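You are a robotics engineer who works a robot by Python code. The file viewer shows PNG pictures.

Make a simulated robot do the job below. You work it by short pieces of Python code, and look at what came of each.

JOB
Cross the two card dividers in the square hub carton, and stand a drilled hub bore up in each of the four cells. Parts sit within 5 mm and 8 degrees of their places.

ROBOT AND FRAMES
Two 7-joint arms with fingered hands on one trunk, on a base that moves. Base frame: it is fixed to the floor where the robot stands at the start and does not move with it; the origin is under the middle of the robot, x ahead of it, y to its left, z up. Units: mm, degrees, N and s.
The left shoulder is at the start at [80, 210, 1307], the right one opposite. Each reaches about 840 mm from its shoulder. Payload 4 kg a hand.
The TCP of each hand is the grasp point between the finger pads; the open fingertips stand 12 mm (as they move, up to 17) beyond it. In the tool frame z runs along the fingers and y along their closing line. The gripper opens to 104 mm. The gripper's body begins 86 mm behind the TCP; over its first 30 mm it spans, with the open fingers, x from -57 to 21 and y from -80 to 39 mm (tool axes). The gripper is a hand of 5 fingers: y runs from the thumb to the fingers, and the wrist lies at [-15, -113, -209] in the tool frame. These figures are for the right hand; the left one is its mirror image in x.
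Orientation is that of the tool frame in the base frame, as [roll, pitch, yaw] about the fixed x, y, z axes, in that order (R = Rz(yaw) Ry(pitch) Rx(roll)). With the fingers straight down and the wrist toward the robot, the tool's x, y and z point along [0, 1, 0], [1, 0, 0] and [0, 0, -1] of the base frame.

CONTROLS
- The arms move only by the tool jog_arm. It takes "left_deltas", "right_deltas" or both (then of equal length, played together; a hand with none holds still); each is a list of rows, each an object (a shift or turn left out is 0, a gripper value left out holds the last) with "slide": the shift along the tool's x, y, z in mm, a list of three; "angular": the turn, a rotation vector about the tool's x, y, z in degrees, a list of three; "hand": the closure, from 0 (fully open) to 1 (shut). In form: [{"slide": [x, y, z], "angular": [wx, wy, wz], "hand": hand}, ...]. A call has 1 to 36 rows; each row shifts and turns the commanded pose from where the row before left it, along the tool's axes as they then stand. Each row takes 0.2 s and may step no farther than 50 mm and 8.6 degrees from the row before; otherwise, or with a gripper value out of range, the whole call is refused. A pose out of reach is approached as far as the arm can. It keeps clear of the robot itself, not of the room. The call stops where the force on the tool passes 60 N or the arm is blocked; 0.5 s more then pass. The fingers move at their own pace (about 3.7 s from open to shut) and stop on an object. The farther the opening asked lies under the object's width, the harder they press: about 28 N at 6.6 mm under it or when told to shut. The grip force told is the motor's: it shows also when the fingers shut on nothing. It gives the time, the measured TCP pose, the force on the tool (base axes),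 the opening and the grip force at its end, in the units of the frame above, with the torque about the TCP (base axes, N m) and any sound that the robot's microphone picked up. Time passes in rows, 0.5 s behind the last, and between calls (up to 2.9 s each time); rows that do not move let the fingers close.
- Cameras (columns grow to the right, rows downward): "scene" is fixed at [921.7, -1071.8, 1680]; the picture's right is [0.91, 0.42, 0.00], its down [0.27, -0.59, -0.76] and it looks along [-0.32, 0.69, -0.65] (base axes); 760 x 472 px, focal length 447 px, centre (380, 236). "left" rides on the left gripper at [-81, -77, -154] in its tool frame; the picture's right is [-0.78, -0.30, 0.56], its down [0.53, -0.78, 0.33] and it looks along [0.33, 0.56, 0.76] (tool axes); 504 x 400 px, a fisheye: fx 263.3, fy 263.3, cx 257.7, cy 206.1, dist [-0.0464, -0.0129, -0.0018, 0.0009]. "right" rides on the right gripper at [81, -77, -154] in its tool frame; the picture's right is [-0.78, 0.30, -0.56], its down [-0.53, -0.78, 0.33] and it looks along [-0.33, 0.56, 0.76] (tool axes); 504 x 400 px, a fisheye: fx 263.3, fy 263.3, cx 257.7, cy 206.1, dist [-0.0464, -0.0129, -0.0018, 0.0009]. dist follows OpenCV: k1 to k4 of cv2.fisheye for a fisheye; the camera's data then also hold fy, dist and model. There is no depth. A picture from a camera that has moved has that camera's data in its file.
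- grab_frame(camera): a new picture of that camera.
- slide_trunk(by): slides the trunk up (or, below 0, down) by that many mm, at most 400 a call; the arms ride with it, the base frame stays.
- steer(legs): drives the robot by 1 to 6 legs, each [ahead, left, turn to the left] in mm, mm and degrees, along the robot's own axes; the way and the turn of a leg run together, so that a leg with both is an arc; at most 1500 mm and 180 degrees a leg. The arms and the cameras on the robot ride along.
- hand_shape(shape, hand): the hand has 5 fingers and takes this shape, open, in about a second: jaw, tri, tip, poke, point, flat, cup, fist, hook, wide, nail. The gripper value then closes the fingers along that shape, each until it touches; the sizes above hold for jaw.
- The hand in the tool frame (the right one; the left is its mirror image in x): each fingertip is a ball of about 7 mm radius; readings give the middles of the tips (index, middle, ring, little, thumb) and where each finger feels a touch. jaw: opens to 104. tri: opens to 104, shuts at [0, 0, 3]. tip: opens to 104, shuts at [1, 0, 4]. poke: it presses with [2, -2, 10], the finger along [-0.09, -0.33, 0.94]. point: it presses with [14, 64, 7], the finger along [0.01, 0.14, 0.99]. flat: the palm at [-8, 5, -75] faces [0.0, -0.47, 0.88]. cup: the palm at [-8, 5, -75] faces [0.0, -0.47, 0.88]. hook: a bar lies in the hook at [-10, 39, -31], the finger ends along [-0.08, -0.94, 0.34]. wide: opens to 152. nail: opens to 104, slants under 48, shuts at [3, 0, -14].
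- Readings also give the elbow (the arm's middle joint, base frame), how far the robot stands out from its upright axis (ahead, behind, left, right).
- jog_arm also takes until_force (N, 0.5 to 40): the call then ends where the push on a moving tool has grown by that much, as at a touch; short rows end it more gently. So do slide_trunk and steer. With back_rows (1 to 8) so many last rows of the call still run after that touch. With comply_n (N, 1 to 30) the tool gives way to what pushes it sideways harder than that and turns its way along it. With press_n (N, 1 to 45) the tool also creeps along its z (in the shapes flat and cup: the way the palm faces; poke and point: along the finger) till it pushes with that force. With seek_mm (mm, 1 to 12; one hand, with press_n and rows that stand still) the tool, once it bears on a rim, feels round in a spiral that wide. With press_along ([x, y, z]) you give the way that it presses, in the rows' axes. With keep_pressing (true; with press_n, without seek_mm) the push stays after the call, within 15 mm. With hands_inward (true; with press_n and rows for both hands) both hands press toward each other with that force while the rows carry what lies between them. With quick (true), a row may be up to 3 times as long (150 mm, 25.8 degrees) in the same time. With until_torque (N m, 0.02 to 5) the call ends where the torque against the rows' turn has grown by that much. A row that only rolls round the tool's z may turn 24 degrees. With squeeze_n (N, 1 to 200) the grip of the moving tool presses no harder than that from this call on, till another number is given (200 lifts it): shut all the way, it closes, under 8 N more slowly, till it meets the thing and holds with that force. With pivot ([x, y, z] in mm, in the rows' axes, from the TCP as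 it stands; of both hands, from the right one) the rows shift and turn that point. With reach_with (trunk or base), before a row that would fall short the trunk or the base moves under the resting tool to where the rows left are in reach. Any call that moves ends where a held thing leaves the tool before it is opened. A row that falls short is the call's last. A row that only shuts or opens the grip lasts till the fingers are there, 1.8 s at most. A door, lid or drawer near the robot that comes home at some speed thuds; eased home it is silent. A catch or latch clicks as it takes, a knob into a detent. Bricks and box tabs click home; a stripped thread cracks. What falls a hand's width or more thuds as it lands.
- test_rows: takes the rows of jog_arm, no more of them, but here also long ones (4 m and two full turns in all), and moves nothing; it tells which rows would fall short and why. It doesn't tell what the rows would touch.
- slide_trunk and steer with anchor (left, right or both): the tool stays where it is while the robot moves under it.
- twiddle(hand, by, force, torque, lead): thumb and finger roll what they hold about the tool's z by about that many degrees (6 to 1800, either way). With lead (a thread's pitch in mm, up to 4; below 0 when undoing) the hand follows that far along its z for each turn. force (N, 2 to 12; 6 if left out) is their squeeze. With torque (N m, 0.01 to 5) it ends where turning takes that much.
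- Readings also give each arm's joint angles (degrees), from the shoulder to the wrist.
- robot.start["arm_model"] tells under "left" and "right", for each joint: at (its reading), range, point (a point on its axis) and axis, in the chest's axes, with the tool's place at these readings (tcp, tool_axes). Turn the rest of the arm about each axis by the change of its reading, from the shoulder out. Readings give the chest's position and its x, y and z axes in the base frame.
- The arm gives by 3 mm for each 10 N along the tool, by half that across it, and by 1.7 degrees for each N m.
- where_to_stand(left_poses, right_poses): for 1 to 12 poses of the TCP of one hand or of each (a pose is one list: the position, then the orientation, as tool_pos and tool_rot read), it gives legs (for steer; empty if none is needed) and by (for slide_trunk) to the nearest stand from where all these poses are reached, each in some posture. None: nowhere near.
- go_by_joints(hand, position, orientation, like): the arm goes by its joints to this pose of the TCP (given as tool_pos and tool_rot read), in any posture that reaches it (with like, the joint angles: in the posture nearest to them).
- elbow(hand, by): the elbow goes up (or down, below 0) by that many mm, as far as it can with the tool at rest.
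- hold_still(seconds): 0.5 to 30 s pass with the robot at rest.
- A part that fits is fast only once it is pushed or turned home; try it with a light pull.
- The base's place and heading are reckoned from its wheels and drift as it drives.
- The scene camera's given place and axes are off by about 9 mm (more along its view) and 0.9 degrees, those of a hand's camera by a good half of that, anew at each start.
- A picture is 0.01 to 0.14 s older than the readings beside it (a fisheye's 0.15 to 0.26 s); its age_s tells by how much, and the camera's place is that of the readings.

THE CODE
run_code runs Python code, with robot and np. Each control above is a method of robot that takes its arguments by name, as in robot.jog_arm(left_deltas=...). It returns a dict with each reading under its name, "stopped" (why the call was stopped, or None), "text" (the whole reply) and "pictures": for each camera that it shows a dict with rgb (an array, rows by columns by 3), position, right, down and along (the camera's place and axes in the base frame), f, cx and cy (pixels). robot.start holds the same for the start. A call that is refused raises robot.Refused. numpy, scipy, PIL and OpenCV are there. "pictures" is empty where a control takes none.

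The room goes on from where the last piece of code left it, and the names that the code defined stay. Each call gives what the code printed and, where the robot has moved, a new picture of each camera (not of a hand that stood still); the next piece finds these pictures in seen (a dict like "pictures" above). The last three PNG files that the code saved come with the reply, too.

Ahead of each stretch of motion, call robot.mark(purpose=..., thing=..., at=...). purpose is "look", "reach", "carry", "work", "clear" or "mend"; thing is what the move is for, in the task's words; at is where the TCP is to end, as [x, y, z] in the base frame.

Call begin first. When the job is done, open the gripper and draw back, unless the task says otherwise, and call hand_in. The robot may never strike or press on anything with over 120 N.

Request:
begin()

```text
The code runs in /workdir/runs/start0.
t: 0.0
left_tool_pos: [486.0, 203.2, 1007.4]
left_tool_rot: [-179.8, 0.0, 90.0]
left_contact_force: [-0.7, -0.2, 0.0]
left_moment: [-0.03, -0.02, -0.02]
left_opening: 103.6
left_gripper_force: 0.0
left_shape: jaw
left_fingertips: [[-6.3, 57.2, 3.1], [10.9, 59.3, 3.7], [27.7, 59.4, 0.3], [43.4, 57.4, -18.1], [0.4, -59.8, 2.1]]
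left_joint angles: [4.6, 17.0, -3.4, 111.7, 1.6, -91.7, -0.4]
left_elbow: [151.3, 218.1, 1015.2]
right_tool_pos: [422.3, -252.5, 1089.6]
right_tool_rot: [-179.8, 0.1, 90.0]
right_contact_force: [0.2, 0.5, 0.2]
right_moment: [0.01, -0.05, 0.01]
right_opening: 103.6
right_gripper_force: 0.0
right_shape: jaw
right_fingertips: [[6.4, 58.2, 3.0], [-10.4, 58.7, 3.9], [-28.2, 58.5, 0.3], [-43.2, 56.7, -19.1], [0.0, -59.5, 1.8]]
right_joint angles: [-16.8, 29.5, 35.3, 126.3, -5.0, -115.3, -23.8]
right_elbow: [203.6, -161.7, 1035.0]
trunk travel left (down, up): [-682.0, 158.0]
robot x, y, heading: [-1.2, -2.0, 0.2]
stands out: [562.0, 270.0, 280.0, 315.0]
chest position: [3.8, -1.0, 1306.6]
chest axes: [[1.0, 0.0, -0.0022], [0.0, 1.0, 0.0], [0.0022, 0.0, 1.0]]
at 0 s; pictures: scene, right, left
```

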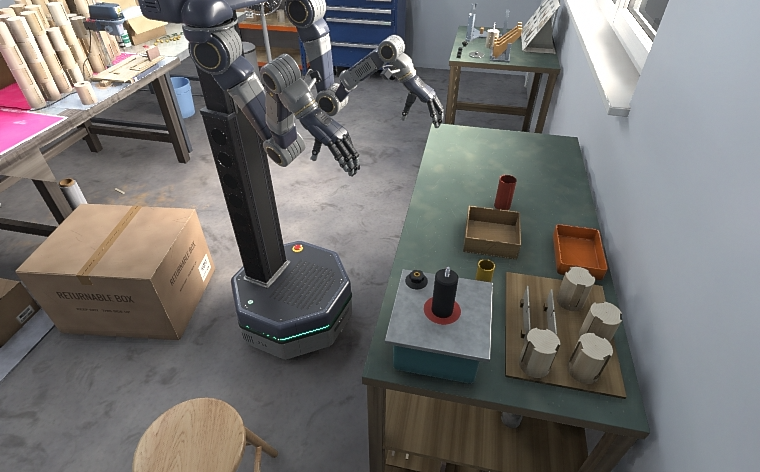

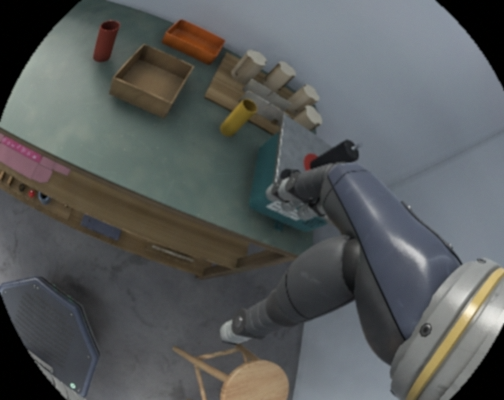

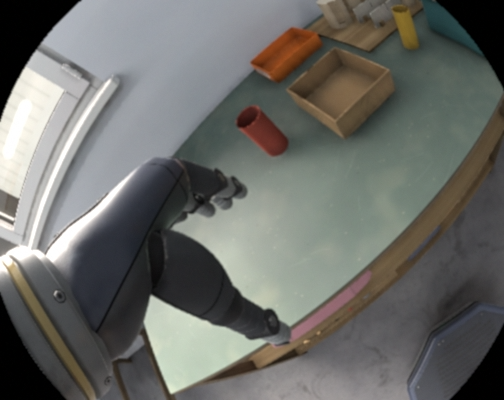

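```python
import cv2, json
from PIL import Image
print(robot.start.keys())
P=robot.start['pictures']
for k,v in P.items():
    print(k,{a:b for a,b in v.items() if a!='rgb'})
print(json.dumps(robot.start['arm_model']))
def crop(img,x0,y0,x1,y1,s,name):
    c=img[y0:y1,x0:x1]
    c=cv2.resize(c,None,fx=s,fy=s,interpolation=cv2.INTER_CUBIC)
    Image.fromarray(c).save(name)
crop(P['scene']['rgb'],490,250,650,410,6,'a.png')
crop(P['scene']['rgb'],380,160,620,390,4,'b.png')
crop(P['right']['rgb'],180,20,380,200,5,'c.png')
```

```text
dict_keys(['stopped', 'text', 't', 'left_tool_pos', 'left_tool_rot', 'left_contact_force', 'left_moment', 'left_opening', 'left_gripper_force', 'left_shape', 'left_fingertips', 'left_joint angles', 'left_elbow', 'right_tool_pos', 'right_tool_rot', 'right_contact_force', 'right_moment', 'right_opening', 'right_gripper_force', 'right_shape', 'right_fingertips', 'right_joint angles', 'right_elbow', 'trunk travel left (down, up)', 'robot x, y, heading', 'stands out', 'chest position', 'chest axes', 'pictures', 'arm_model'])
scene {'position': array([  921.7, -1071.8,  1680. ]), 'right': array([0.9079, 0.4192, 0.    ]), 'down': array([ 0.2739, -0.5933, -0.757 ]), 'along': array([-0.3173,  0.6872, -0.6535]), 'f': 447.2, 'cx': 380.0, 'cy': 236.0, 'age_s': 0.051}
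right {'position': array([ 347. , -172.8, 1242.1]), 'right': array([ 0.2967, -0.7764,  0.556 ]), 'down': array([-0.7774, -0.5346, -0.3317]), 'along': array([ 0.5547, -0.3338, -0.7621]), 'f': 263.3, 'cx': 257.7, 'cy': 206.1, 'fy': 263.3, 'dist': array([-0.0464, -0.0129, -0.0018,  0.0009]), 'model': 'fisheye', 'age_s': 0.172}
left {'position': array([ 410.2,  120.7, 1163.5]), 'right': array([-0.2945, -0.7766, -0.5569]), 'down': array([-0.7775,  0.5337, -0.3329]), 'along': array([ 0.5557,  0.335 , -0.761 ]), 'f': 263.3, 'cx': 257.7, 'cy': 206.1, 'fy': 263.3, 'dist': array([-0.0464, -0.0129, -0.0018,  0.0009]), 'model': 'fisheye', 'age_s': 0.233}
{"left": {"at": [4.61, 17.04, -3.42, 111.72, 1.61, -91.67, -0.42], "range": [[-107.0, 107.0], [-66.0, 124.0], [-147.0, 147.0], [2.0, 147.0], [-164.0, 164.0], [-115.0, 115.0], [-172.0, 172.0]], "point": [[77.0, 210.0, 70.3], [77.2, 210.0, 0.3], [103.7, 212.1, -85.7], [146.3, 216.7, -292.3], [208.6, 216.8, -216.5], [367.4, 218.3, -88.5], [409.7, 218.3, -144.3]], "axis": [[-0.0022, 0.0, 1.0], [0.0804, -0.9968, 0.0001], [-0.2942, -0.0236, 0.9554], [0.0234, -0.9996, -0.0175], [-0.7787, -0.0073, -0.6273], [0.0058, -1.0, 0.0044], [-0.6043, 0.0, 0.7967]], "slides": [false, false, false, false, false, false, false], "tcp": [481.5, 203.3, -297.3], "tool_axes": [[0.0001, 1.0, 0.0001], [1.0, -0.0001, 0.0032], [0.0032, 0.0001, -1.0]]}, "right": {"at": [-16.76, 29.53, 35.28, 126.33, -5.0, -115.34, -23.78], "range": [[-107.0, 107.0], [-66.0, 124.0], [-147.0, 147.0], [2.0, 147.0], [-164.0, 164.0], [-115.0, 115.0], [-172.0, 172.0]], "point": [[77.0, -210.0, 70.3], [77.2, -210.0, 0.3], [119.8, -197.3, -78.0], [202.4, -160.4, -268.5], [223.2, -193.6, -178.6], [304.9, -268.0, -7.2], [347.2, -268.0, -63.0]], "axis": [[0.0022, 0.0, -1.0], [0.2883, -0.9575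, 0.0006], [0.4738, 0.1421, -0.8691], [-0.2452, -0.9266, -0.2852], [0.4006, -0.3648, 0.8405], [-0.3212, -0.915, -0.244], [0.6041, 0.0005, -0.7969]], "slides": [false, false, false, false, false, false, false], "tcp": [419.0, -252.9, -216.1], "tool_axes": [[-0.0001, 1.0, 0.0005], [1.0, 0.0001, 0.0028], [0.0028, 0.0005, -1.0]]}}
at 0 s; pictures: a.png, b.png, c.png
```

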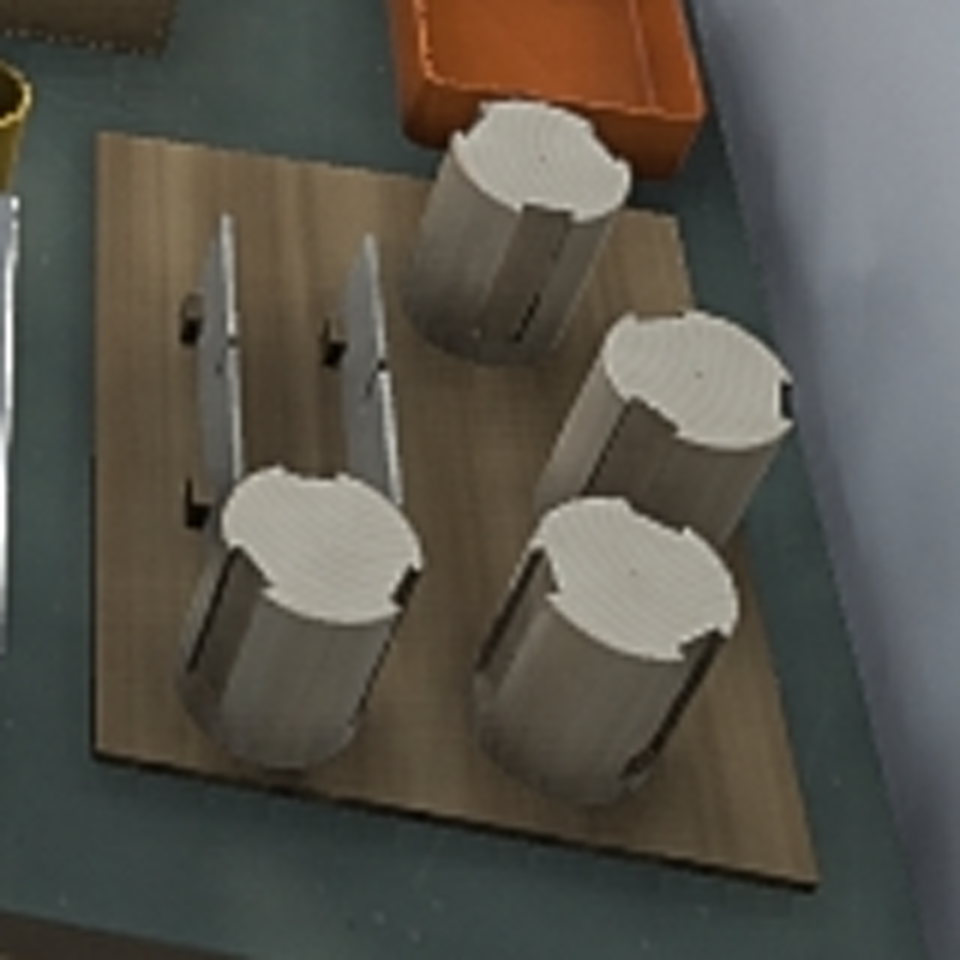

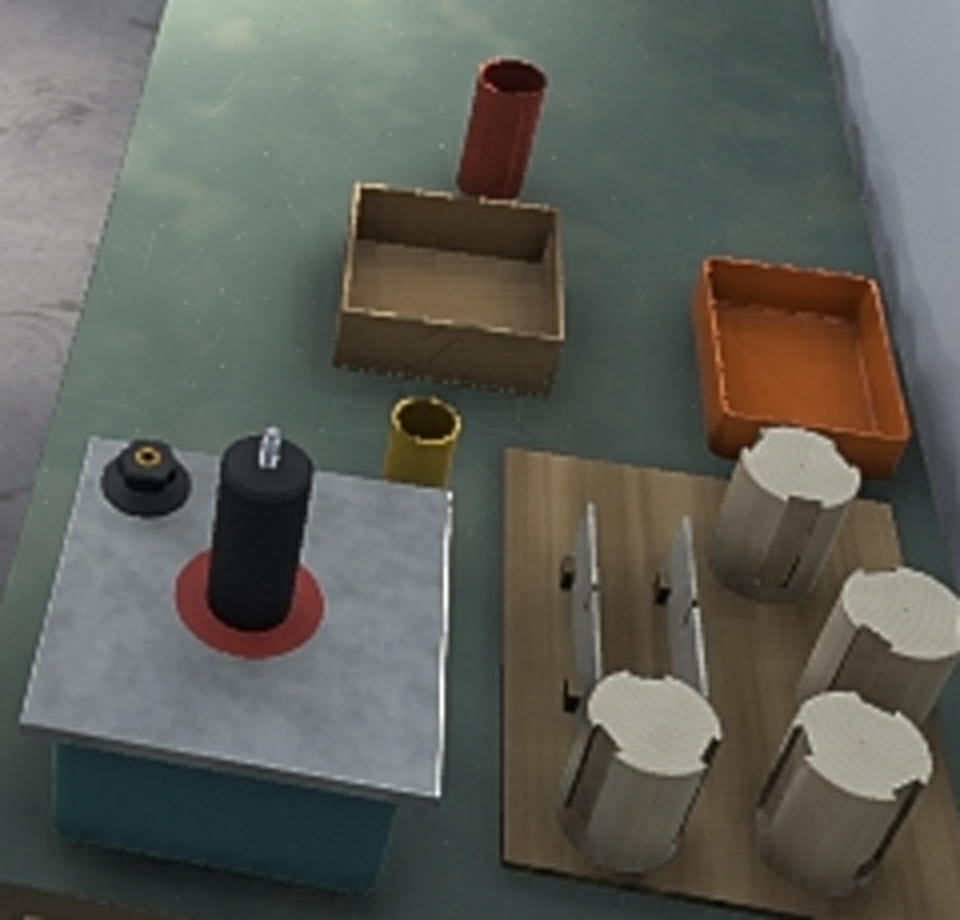

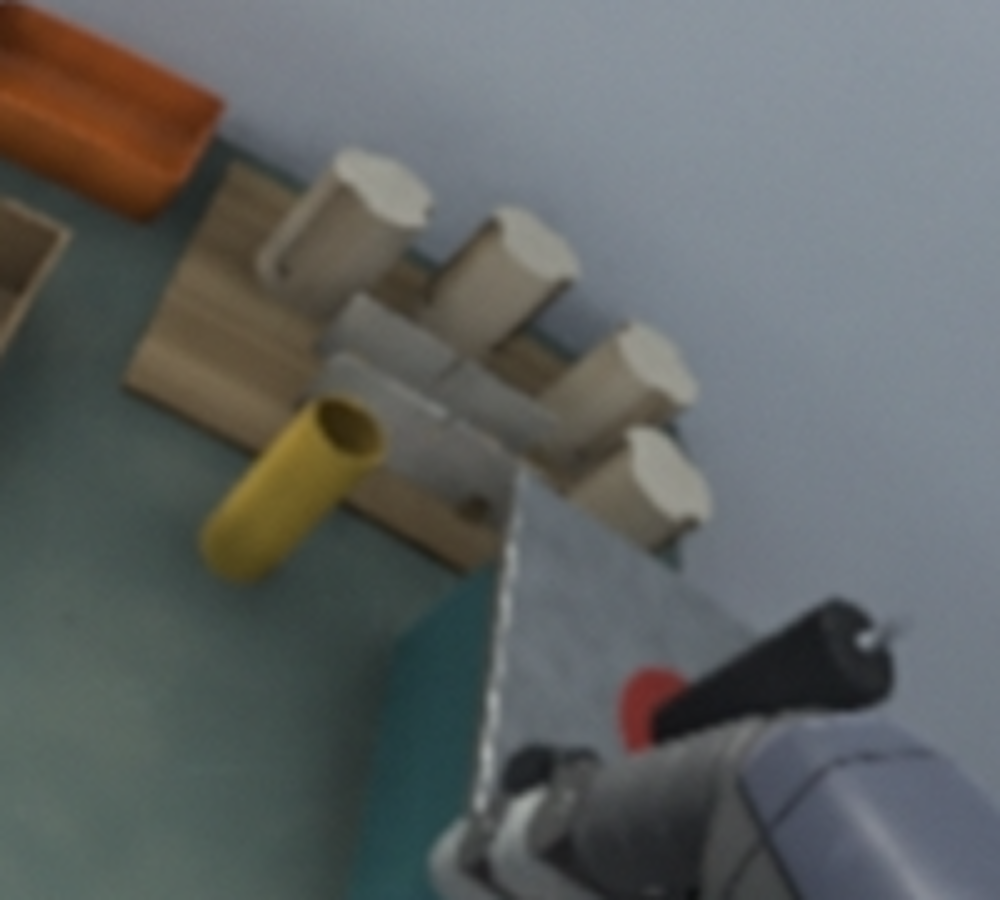

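```python
from scipy.spatial.transform import Rotation as Rot
def ray(c,u,v):
    if c.get('model')=='fisheye':
        K=np.array([[c['f'],0,c['cx']],[0,c['fy'],c['cy']],[0,0,1.]])
        x=(u-c['cx'])/c['f']; y=(v-c['cy'])/c['fy']
        td=np.hypot(x,y); th=td
        k=c['dist']
        for i in range(30):
            f=th*(1+k[0]*th**2+k[1]*th**4+k[2]*th**6+k[3]*th**8)-td
            df=1+3*k[0]*th**2+5*k[1]*th**4+7*k[2]*th**6+9*k[3]*th**8
            th-=f/df
        s=np.sin(th)/max(td,1e-9)
        d=np.array([x*s,y*s,np.cos(th)])
    else:
        d=np.array([(u-c['cx'])/c['f'],(v-c['cy'])/c['f'],1.])
    w=d[0]*np.array(c['right'])+d[1]*np.array(c['down'])+d[2]*np.array(c['along'])
    return np.array(c['position'],float),w/np.linalg.norm(w)
def proj(c,p):
    p=np.atleast_2d(np.array(p,float))-np.array(c['position'])
    x=p@np.array(c['right']);y=p@np.array(c['down']);z=p@np.array(c['along'])
    if c.get('model')=='fisheye':
        r=np.hypot(x,y);th=np.arctan2(r,z);k=c['dist']
        td=th*(1+k[0]*th**2+k[1]*th**4+k[2]*th**6+k[3]*th**8)
        s=td/np.maximum(r,1e-9)
        return np.stack([c['cx']+c['f']*x*s,c['cy']+c['fy']*y*s],1)
    return np.stack([c['cx']+c['f']*x/z,c['cy']+c['f']*y/z],1)
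def onz(c,u,v,z):
    o,d=ray(c,u,v); return o+d*(z-o[2])/d[2]
def tri(*obs):
    A=np.zeros((3,3));b=np.zeros(3);rs=[]
    for c,u,v in obs:
        o,d=ray(c,u,v);M=np.eye(3)-np.outer(d,d);A+=M;b+=M@o;rs.append((o,M))
    p=np.linalg.solve(A,b)
    return p.round(1),[round(float(np.linalg.norm(M@(p-o))),1) for o,M in rs]
def gcrop(img,x0,y0,x1,y1,s,name,step=10,gamma=1.0,pts=None,lines=None):
    c=img[y0:y1,x0:x1]
    if gamma!=1: c=(255*(c/255.)**gamma).astype(np.uint8)
    c=cv2.resize(c,None,fx=s,fy=s,interpolation=cv2.INTER_CUBIC).copy()
    T=lambda u,v:(int(round((u-x0+0.5)*s)),int(round((v-y0+0.5)*s)))
    if step:
      for x in range((x0//step+1)*step,x1,step):
        X=T(x,0)[0];cv2.line(c,(X,0),(X,8),(255,255,0),1);cv2.putText(c,str(x),(X-12,20),0,0.35,(255,255,0),1)
        for y in range((y0//step+1)*step,y1,step):
            cv2.circle(c,T(x,y),1,(255,255,0),-1)
      for y in range((y0//step+1)*step,y1,step):
        Y=T(0,y)[1];cv2.line(c,(0,Y),(8,Y),(255,255,0),1);cv2.putText(c,str(y),(10,Y+4),0,0.35,(255,255,0),1)
    if pts is not None:
        for u,v in pts: cv2.circle(c,T(u,v),2,(255,0,0),-1)
    if lines is not None:
        for L in lines:
            cv2.polylines(c,[np.array([T(u,v) for u,v in L],np.int32)],False,(0,255,255),1,cv2.LINE_AA)
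    Image.fromarray(c).save(name)
def avg(cam,n=6):
    fs=[robot.grab_frame(camera=cam)['pictures'][cam] for i in range(n)]
    c=dict(fs[0]); c['rgb']=np.mean([f['rgb'].astype(float) for f in fs],0).round().astype(np.uint8)
    return c
S0=avg('scene');R0=avg('right');L0=avg('left')
gcrop(S0['rgb'],450,165,620,290,6,'a.png')
gcrop(R0['rgb'],85,10,255,135,6,'b.png',gamma=0.7)
gcrop(L0['rgb'],230,0,430,165,5,'c.png',gamma=0.7)
```

```text
at 0 s; pictures: a.png, b.png, c.png
```

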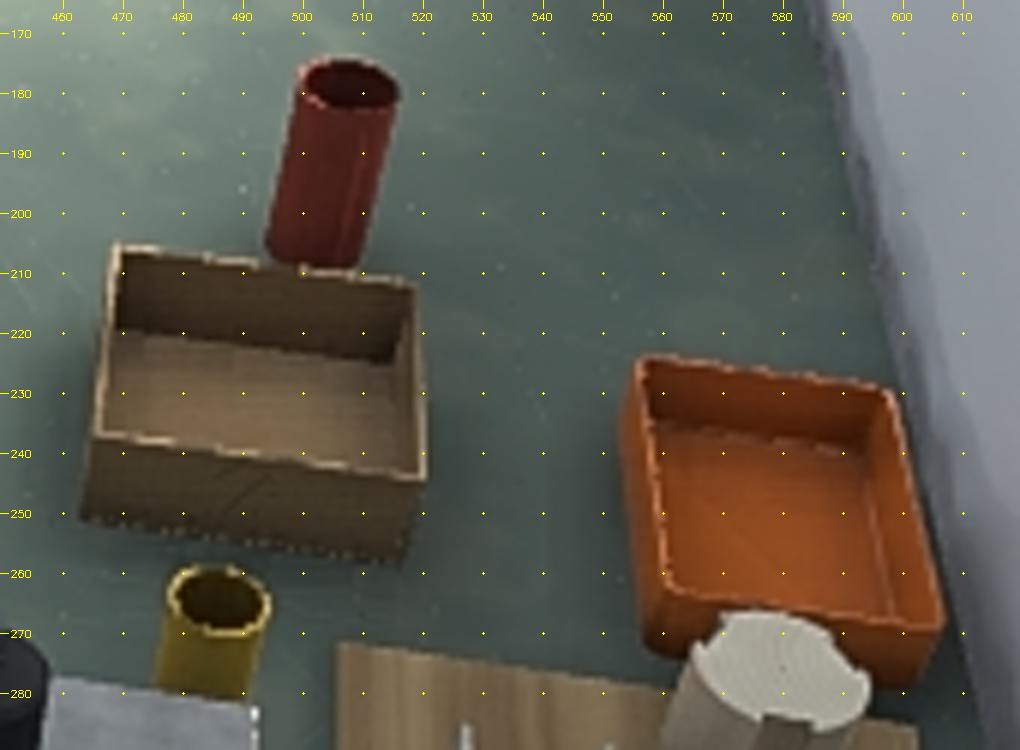

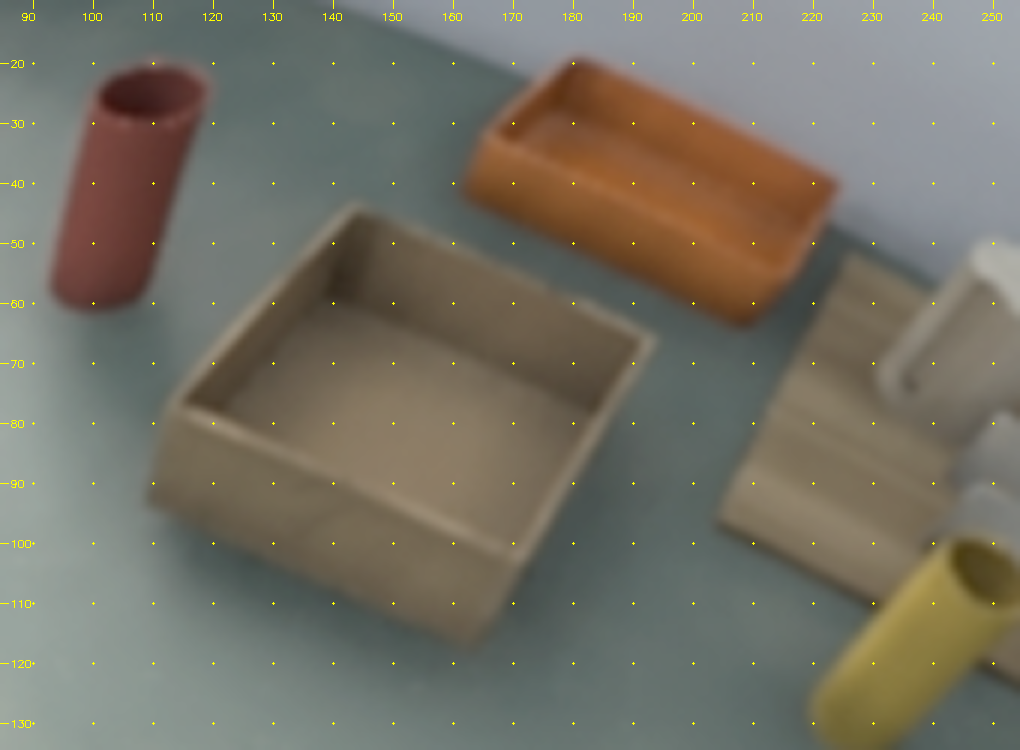

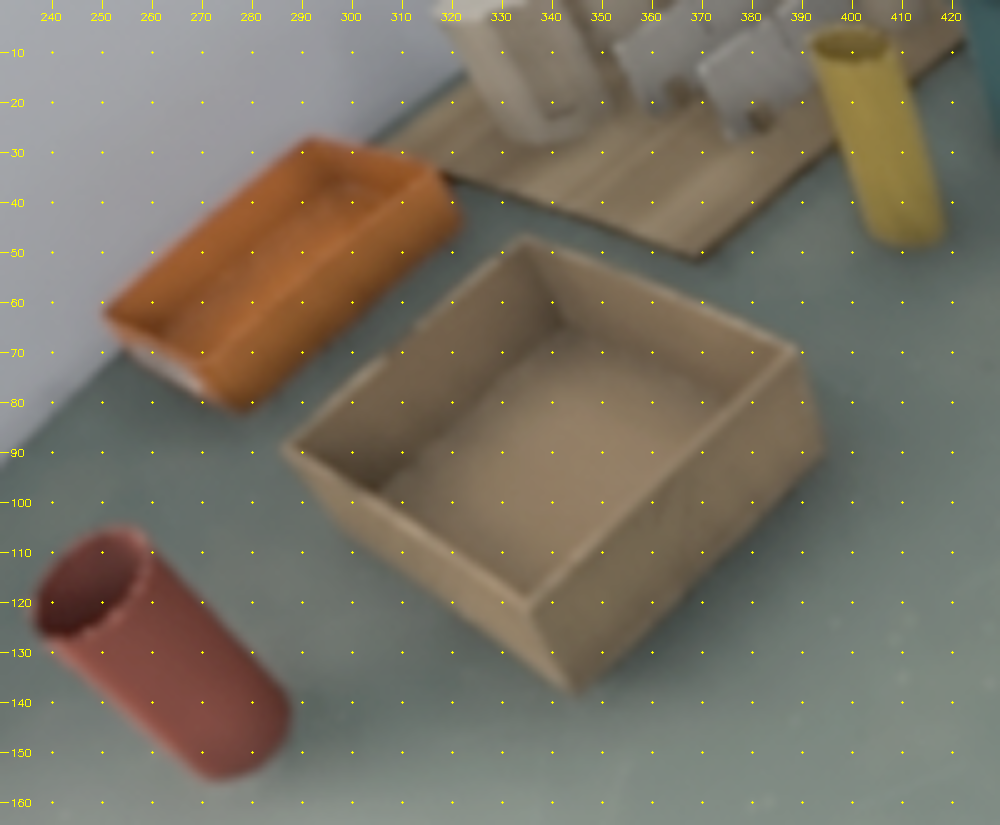

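```python
obs={'NL':[(S0,468.5,205),(R0,113.3,77),(L0,335,121)],
'FL':[(S0,519,211.5),(R0,143.5,43),(L0,286,89)],
'FR':[(S0,520.5,244.3),(R0,194,66),(L0,334.5,46.3)],
'NR':[(S0,465,237),(R0,170.5,103),(L0,389,69)],
'NLb':[(R0,109,93),(L0,345,138.5)],
'NRb':[(S0,463,251),(R0,163,117.5),(L0,395,90)],
'boardNL':[(S0,506,271.5),(R0,204,96),(L0,369,51)],
'redtop':[(S0,507.7,178.5),(R0,110,25),(L0,248,116)],
'yeltop':[(S0,486,264.5),(R0,249,104.5),(L0,400,8.5)]}
for k,v in obs.items(): print(k,tri(*v), tri(*v[-2:]))
gcrop(S0['rgb'],495,255,640,405,7,'a.png')
gcrop(R0['rgb'],200,40,335,150,8,'b.png',gamma=0.8)
```

```text
NL (array([705.8,  73.9, 831.8]), [5.2, 7.6, 7.3]) (array([726. ,  78.8, 811.8]), [1.2, 1.2])
FL (array([856.3, 106.9, 833.2]), [4.3, 6.9, 6.6]) (array([881.7, 113.2, 815.8]), [1.2, 1.2])
FR (array([890.7, -44.6, 831.3]), [3.3, 6.2, 6.1]) (array([913.4, -45.6, 816.2]), [0.7, 0.7])
NR (array([738.6, -75.8, 829.2]), [4.4, 3.9, 5.3]) (array([750.7, -76.7, 819.1]), [0.1, 0.1])
NLb (array([723.6,  79.1, 757.4]), [1.6, 1.6]) (array([723.6,  79.1, 757.4]), [1.6, 1.6])
NRb (array([739. , -74.7, 772.8]), [4.1, 4.9, 4.9]) (array([751.1, -75.7, 760.9]), [1.7, 1.7])
boardNL (array([ 874.7, -115.4,  780. ]), [3.1, 5.4, 5.5]) (array([ 893.8, -118.7,  765.1]), [0.8, 0.8])
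redtop (array([791.8, 192.4, 884.3]), [3.5, 7.5, 6.5]) (array([818.3, 204.4, 865.5]), [0.9, 0.9])
yeltop (array([ 828. , -218.1,  880. ]), [2.8, 4.0, 4.6]) (array([ 841.4, -223. ,  871.3]), [0.7, 0.7])
at 0 s; pictures: a.png, b.png
```

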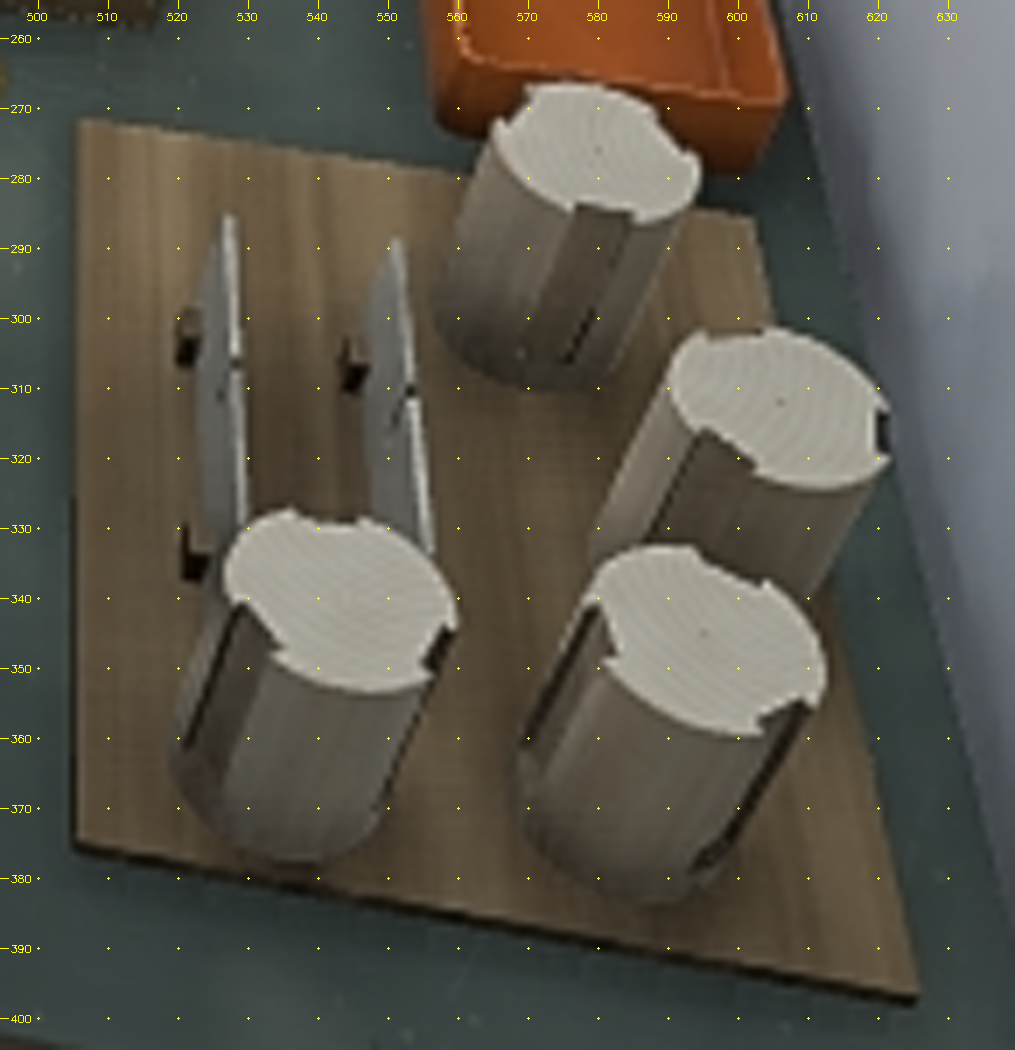

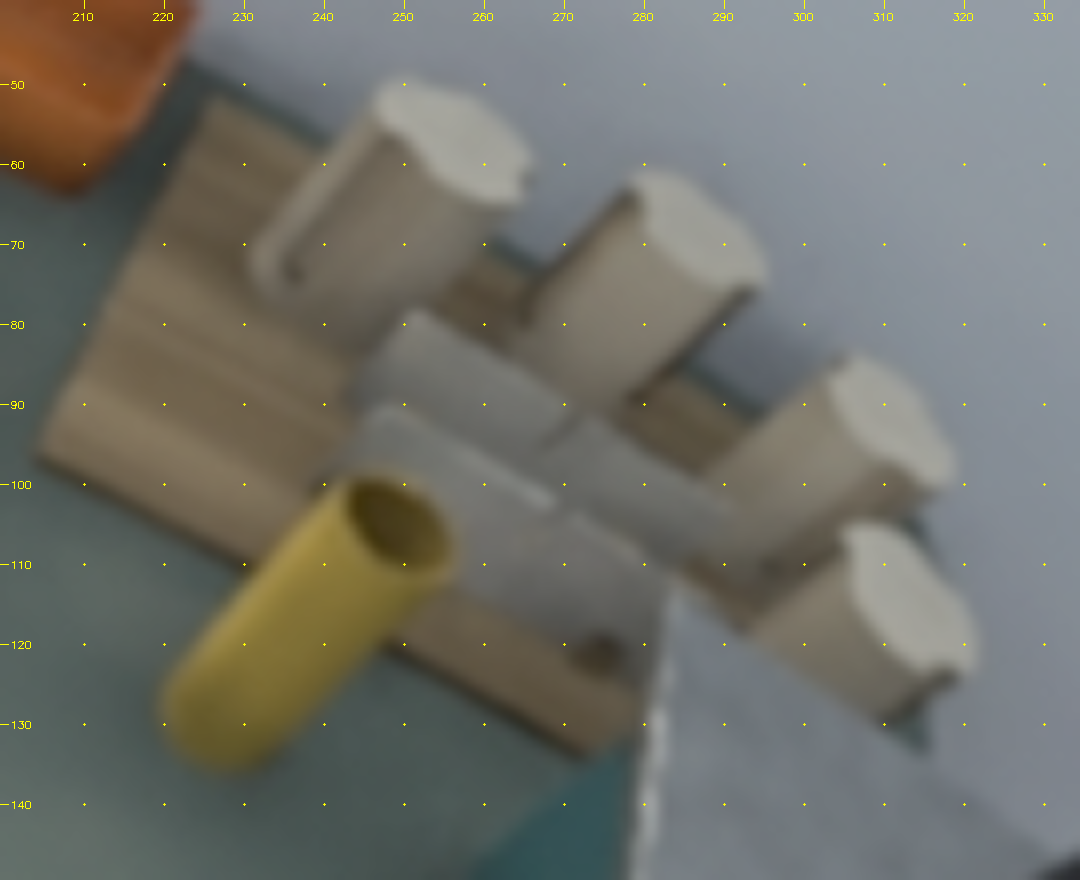

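```python
def Rm(rot): return Rot.from_euler('xyz',rot,degrees=True).as_matrix()
st=robot.start
def tips(st,h):
    return np.array(st[h+'_tool_pos'])+np.array(st[h+'_fingertips'])@Rm(st[h+'_tool_rot']).T
pts=np.vstack([proj(S0,tips(st,'left')),proj(S0,tips(st,'right'))]); print(pts.round(1))
gcrop(S0['rgb'],295,75,455,190,7,'a.png',pts=pts,gamma=0.6)
p=proj(R0,tips(st,'right'));print(p.round(1))
gcrop(R0['rgb'],190,160,350,360,5,'b.png',pts=p,gamma=0.6)
p=proj(L0,tips(st,'left'));print(p.round(1))
gcrop(L0['rgb'],160,160,320,360,5,'c.png',pts=p,gamma=0.6)
```

```text
[[438.7 128.5]
 [441.1 126.5]
 [442.9 123.3]
 [444.4 116. ]
 [405.7 120.2]
 [357.8 170.1]
 [354.8 173.9]
 [351.3 176.3]
 [347.3 172.3]
 [314.9 160.2]]
[[269.7 190.5]
 [284.2 201.4]
 [301.8 211.2]
 [329.1 214.7]
 [228.  332.9]]
[[246.3 194.6]
 [231.  203.9]
 [214.7 212.7]
 [188.2 217.2]
 [286.3 333.9]]
at 0 s; pictures: a.png, b.png, c.png
```

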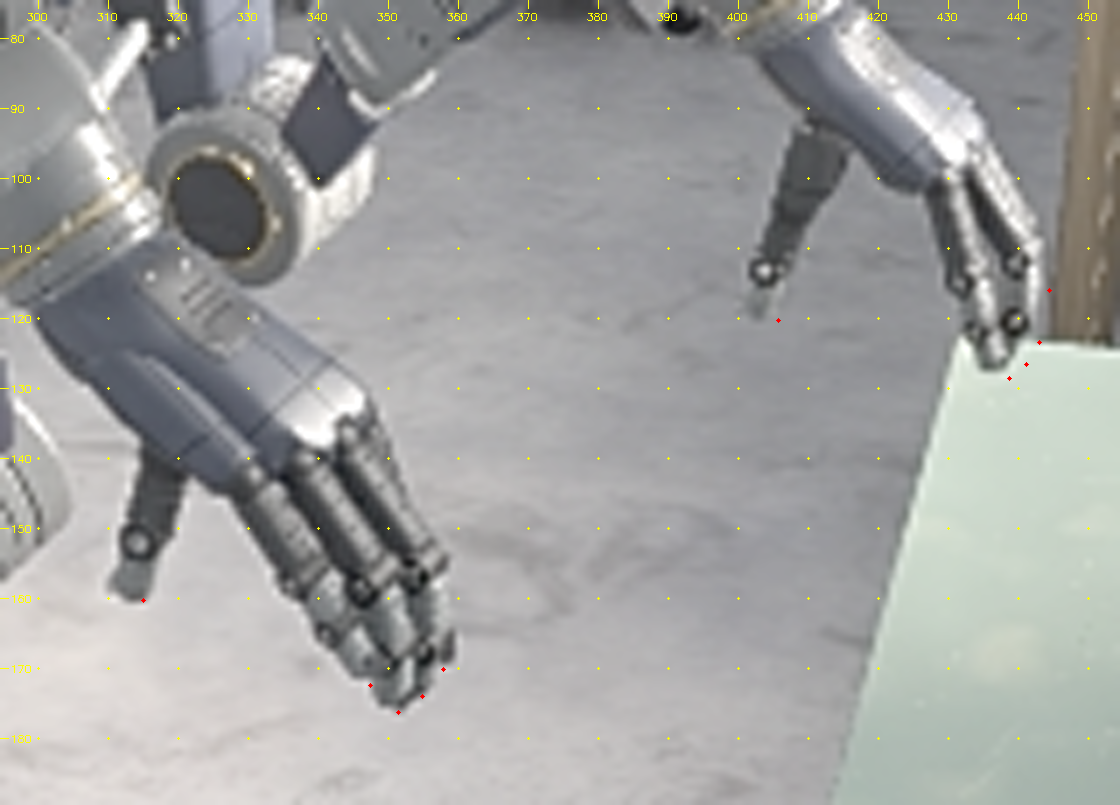

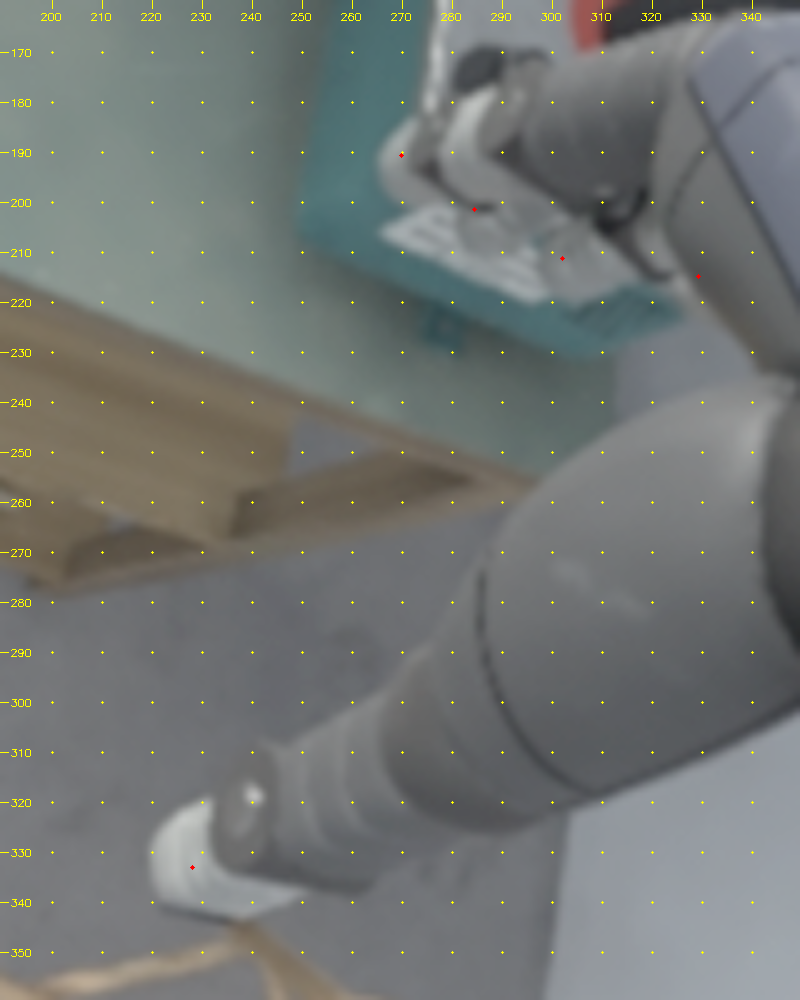

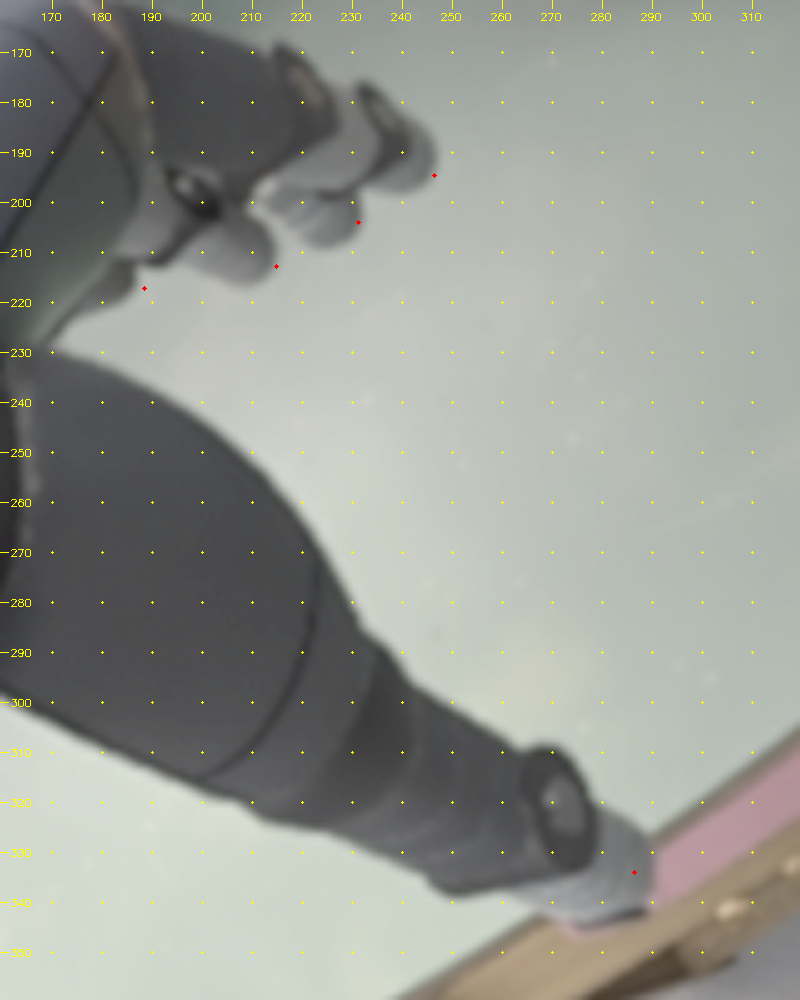

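```python
gcrop(S0['rgb'],350,250,520,420,6,'a.png',gamma=0.7)
gcrop(R0['rgb'],230,90,380,270,6,'b.png',gamma=0.7)
gcrop(L0['rgb'],290,0,504,130,5,'c.png',gamma=0.7)
for h,c in (('right',R0),('left',L0)):
    R=Rm(st[h+'_tool_rot'])
    print(R.T@(c['position']-np.array(st[h+'_tool_pos'])),R.T@c['right'],R.T@c['down'],R.T@c['along'])
```

```text
[  79.43371603  -75.83235034 -152.37509442] [-0.77736922  0.29476212 -0.55567638] [-0.53402026 -0.77623416  0.33534415] [-0.33246938  0.55735888  0.76074052]
[ -82.5         -76.34442889 -155.83445761] [-0.7766     -0.29255426  0.5579246 ] [ 0.5337     -0.77633323  0.33561195] [0.335      0.558353   0.75905561]
at 0 s; pictures: a.png, b.png, c.png
```

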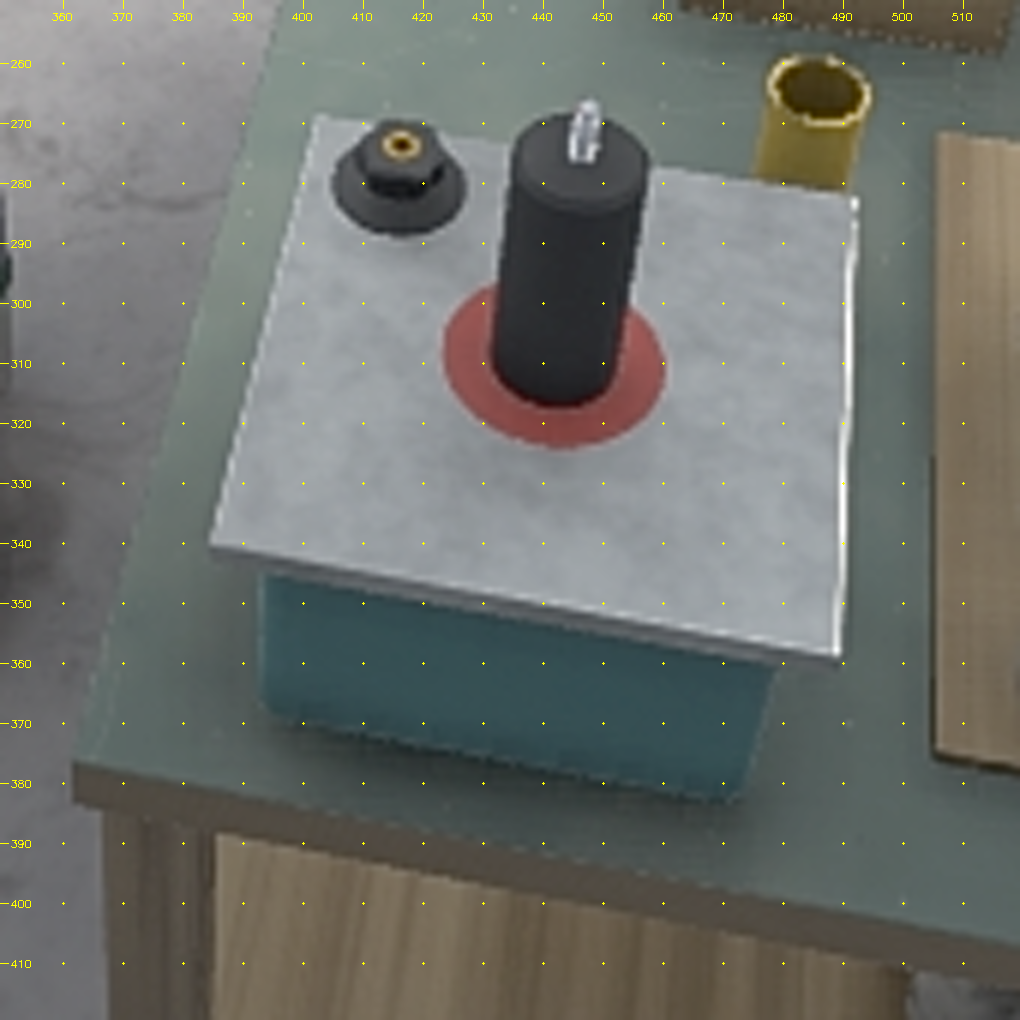

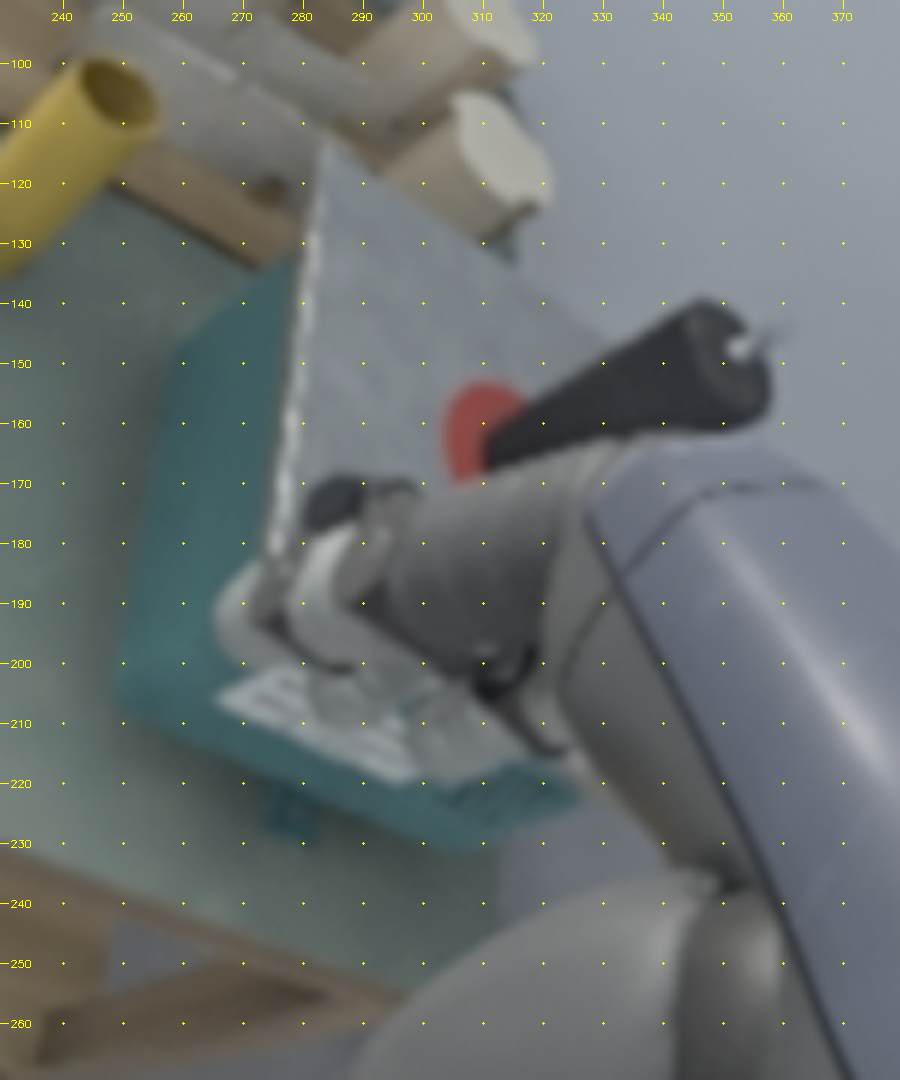

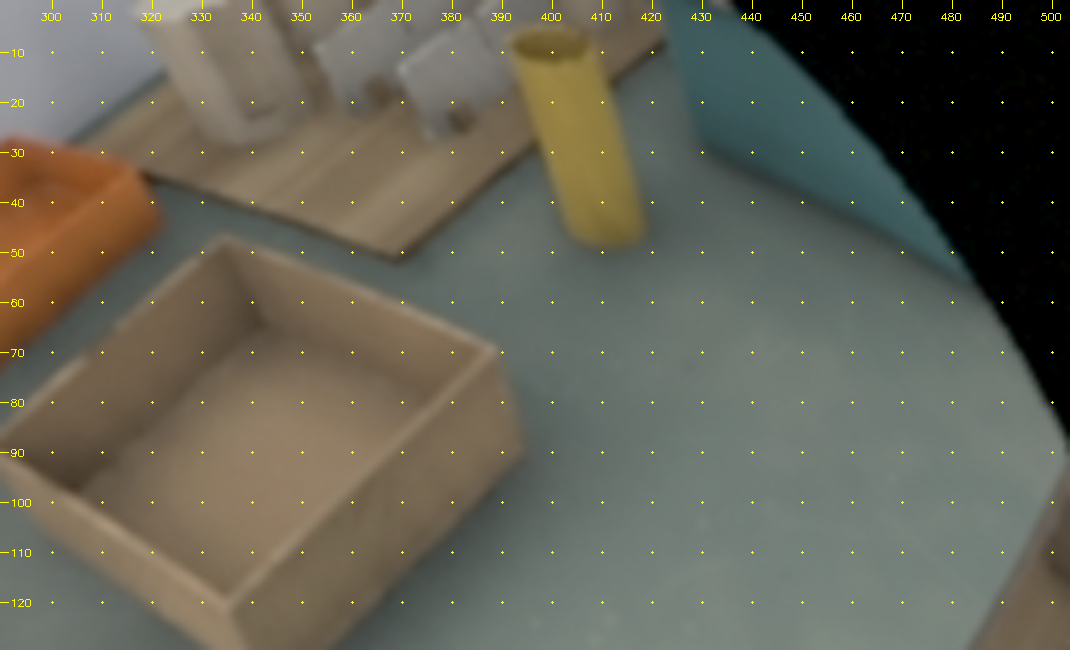

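```python
from scipy.optimize import least_squares
S0['name']='scene';R0['name']='right';L0['name']='left'
S0['stand']=None;R0['stand']=0;L0['stand']=0
CAL={'scene':np.zeros(6),'right':np.zeros(6),'left':np.zeros(6)}
def corr(c,cal=None):
    e=(cal or CAL)[c['name']]
    A=np.stack([c['right'],c['down'],c['along']],1)
    U,_,Vt=np.linalg.svd(A);A=U@Vt
    d=dict(c);d['position']=np.array(c['position'])+A@e[:3]
    A2=A@Rot.from_rotvec(np.radians(e[3:])).as_matrix()
    d['right'],d['down'],d['along']=A2.T
    return d
obs.update({'h1':[(S0,580,276.3),(R0,256,57.3)],'h2':[(S0,606,312.3),(R0,287,68.2)],'h3':[(S0,595.3,345.3),(R0,311,92.3)],'h4':[(S0,543.2,339.8),(R0,313.3,114.3)],
'mFL':[(S0,492.8,282.2),(R0,283.3,112)],'pin':[(S0,446.6,275.5),(R0,351.5,148.3)],
'd1slot':[(S0,528.4,306.3),(R0,269.8,102.5)],'d2slot':[(S0,553.2,310.3),(R0,272,90.5)],
'd1L':[(S0,527.2,285),(R0,246.5,90),(L0,369.5,13.5)],'d2L':[(S0,551,288.3),(R0,251,78),(L0,352.7,8.8)],
'boardFL':[(S0,602,285.5),(R0,226,51.5)],'tabNL':[(S0,431.5,122.7),(L0,171,394)]})
tl=tips(st,'left');tr=tips(st,'right')
known=[(L0,tl[0],239.5,190.5,1),(L0,tl[1],224.5,201.7,1),(L0,tl[2],207.5,209,1),(L0,tl[4],280,332.5,1),
(R0,tr[0],272.5,193,1),(R0,tr[4],230.5,332.5,1),(R0,tr[2],304.8,213,1),
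(S0,tr[4],313.2,157.7,1),(S0,tl[4],403,118.3,1),(S0,tr[2],350.5,173,1),(S0,tl[0],436.3,125.2,1)]
def BA(obs,known,same_z=()):
    names=list(obs); x0=np.concatenate([CAL['scene'],CAL['right'],CAL['left']]+[tri(*obs[n])[0] for n in names])
    sig=np.array([6,6,12,.55,.55,.55]+[3,3,4,.35,.35,.35]*2)
    def f(x):
        cal={'scene':x[:6],'right':x[6:12],'left':x[12:18]};r=list(x[:18]/sig);cache={}
        def cc(c):
            if id(c) not in cache: cache[id(c)]=corr(c,cal)
            return cache[id(c)]
        Pn={n:x[18+3*i:21+3*i] for i,n in enumerate(names)}
        for n in names:
            for c,u,v in obs[n]: r+=list((proj(cc(c),Pn[n])[0]-[u,v])/0.5)
        for c,p,u,v,s in known: r+=list((proj(cc(c),p)[0]-[u,v])/s)
        for g in same_z:
            z=np.array([Pn[n][2] for n in g]); r+=list((z-z.mean())/0.3)
        return np.array(r)
    s=least_squares(f,x0,loss='soft_l1')
    x=s.x; C=np.linalg.inv(s.jac.T@s.jac); sd=np.sqrt(np.diag(C))
    return {'scene':x[:6],'right':x[6:12],'left':x[12:18]},{n:(x[18+3*i:21+3*i].round(1),sd[18+3*i:21+3*i].round(1)) for i,n in enumerate(names)},s
SZ=[('NL','FL','FR','NR'),('h1','h2','h3','h4'),('NLb','NRb','tabNL'),('boardNL','boardFL'),('d1slot','d2slot','d1L','d2L')]
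cal,Pt,s=BA(obs,known,SZ)
print({k:v.round(2) for k,v in cal.items()}, np.abs(s.fun).max(), s.cost)
for k,v in Pt.items(): print(k,*v)
CAL=cal
Sc=corr(S0)
zt=Pt['NLb'][0][2]
for n,(u,v,z) in {'tabNR':(362,376,zt),'tabFR':(650,432,zt),'tabFL':(577,137,zt),'boardNR':(505,375,zt+6),'boardFR':(625.5,397,zt+6),'mNL':(402,268.5,Pt['mFL'][0][2]),'mNR':(384.5,340,Pt['mFL'][0][2]),'mFR':(489.5,358.5,Pt['mFL'][0][2])}.items(): print(n,onz(Sc,u,v,z).round(0))
```

```text
{'scene': array([-4.52,  5.74, -1.48, -0.04,  0.44,  0.18]), 'right': array([-1.02, -2.69, -2.16, -0.41, -0.45, -0.72]), 'left': array([ 4.45,  2.58,  3.58, -0.08,  0.18, -0.14])} 2.0440297767175095 19.214484287575985
NL [708.9  78.6 820.4] [2.2 1.5 2.5]
FL [861.8 112.2 820.4] [3.1 1.9 2.5]
FR [895.2 -41.7 820.4] [3.2 1.9 2.5]
NR [741.  -73.6 820.3] [2.4 1.8 2.5]
NLb [710.6  78.9 762.5] [2.5 1.6 2.9]
NRb [741.3 -72.6 762.4] [2.5 1.7 2.8]
boardNL [ 878.6 -113.5  769. ] [3.2 2.  3.2]
redtop [796.9 199.2 872. ] [2.9 1.8 2.7]
yeltop [ 831.3 -217.1  871. ] [2.9 1.9 2.5]
h1 [1056.5 -153.   863.9] [4.3 2.8 3. ]
h2 [1124.1 -250.3  864. ] [4.7 2.8 3. ]
h3 [1108.3 -358.4  864. ] [4.8 3.  3. ]
h4 [1003.4 -389.7  864. ] [4.1 2.8 3. ]
mFL [ 864.  -292.8  893. ] [3.3 2.2 2.6]
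pin [ 778.1 -422.6 1000.2] [2.9 2.4 2.1]
d1slot [ 958.6 -268.4  824.1] [3.8 2.5 2.9]
d2slot [1016.2 -256.   824.1] [4.1 2.6 2.9]
d1L [ 941.5 -195.1  824. ] [3.6 2.4 2.9]
d2L [1000.6 -183.5  824.1] [3.9 2.3 2.9]
boardFL [1131.9  -57.1  769. ] [4.7 2.9 3.2]
tabNL [377.1 681.7 762.4] [2.8 6.6 2.9]
tabNR [ 651. -578.  762.]
tabFR [1253. -448.  762.]
tabFL [978. 811. 763.]
boardNR [ 949. -444.  768.]
boardFR [1202. -389.  768.]
mNL [ 648. -341.  893.]
mNR [ 695. -553.  893.]
mFR [ 908. -506.  893.]
at 0 s; pictures: none, as the robot has not moved
```

```python
gcrop(S0['rgb'],200,210,400,390,5,'a.png',gamma=0.6)
gcrop(R0['rgb'],0,110,340,400,3,'b.png',gamma=0.6,step=20)
gcrop(L0['rgb'],130,100,504,400,3,'c.png',gamma=0.6,step=20)
```

```text
at 0 s; pictures: a.png, b.png, c.png
```

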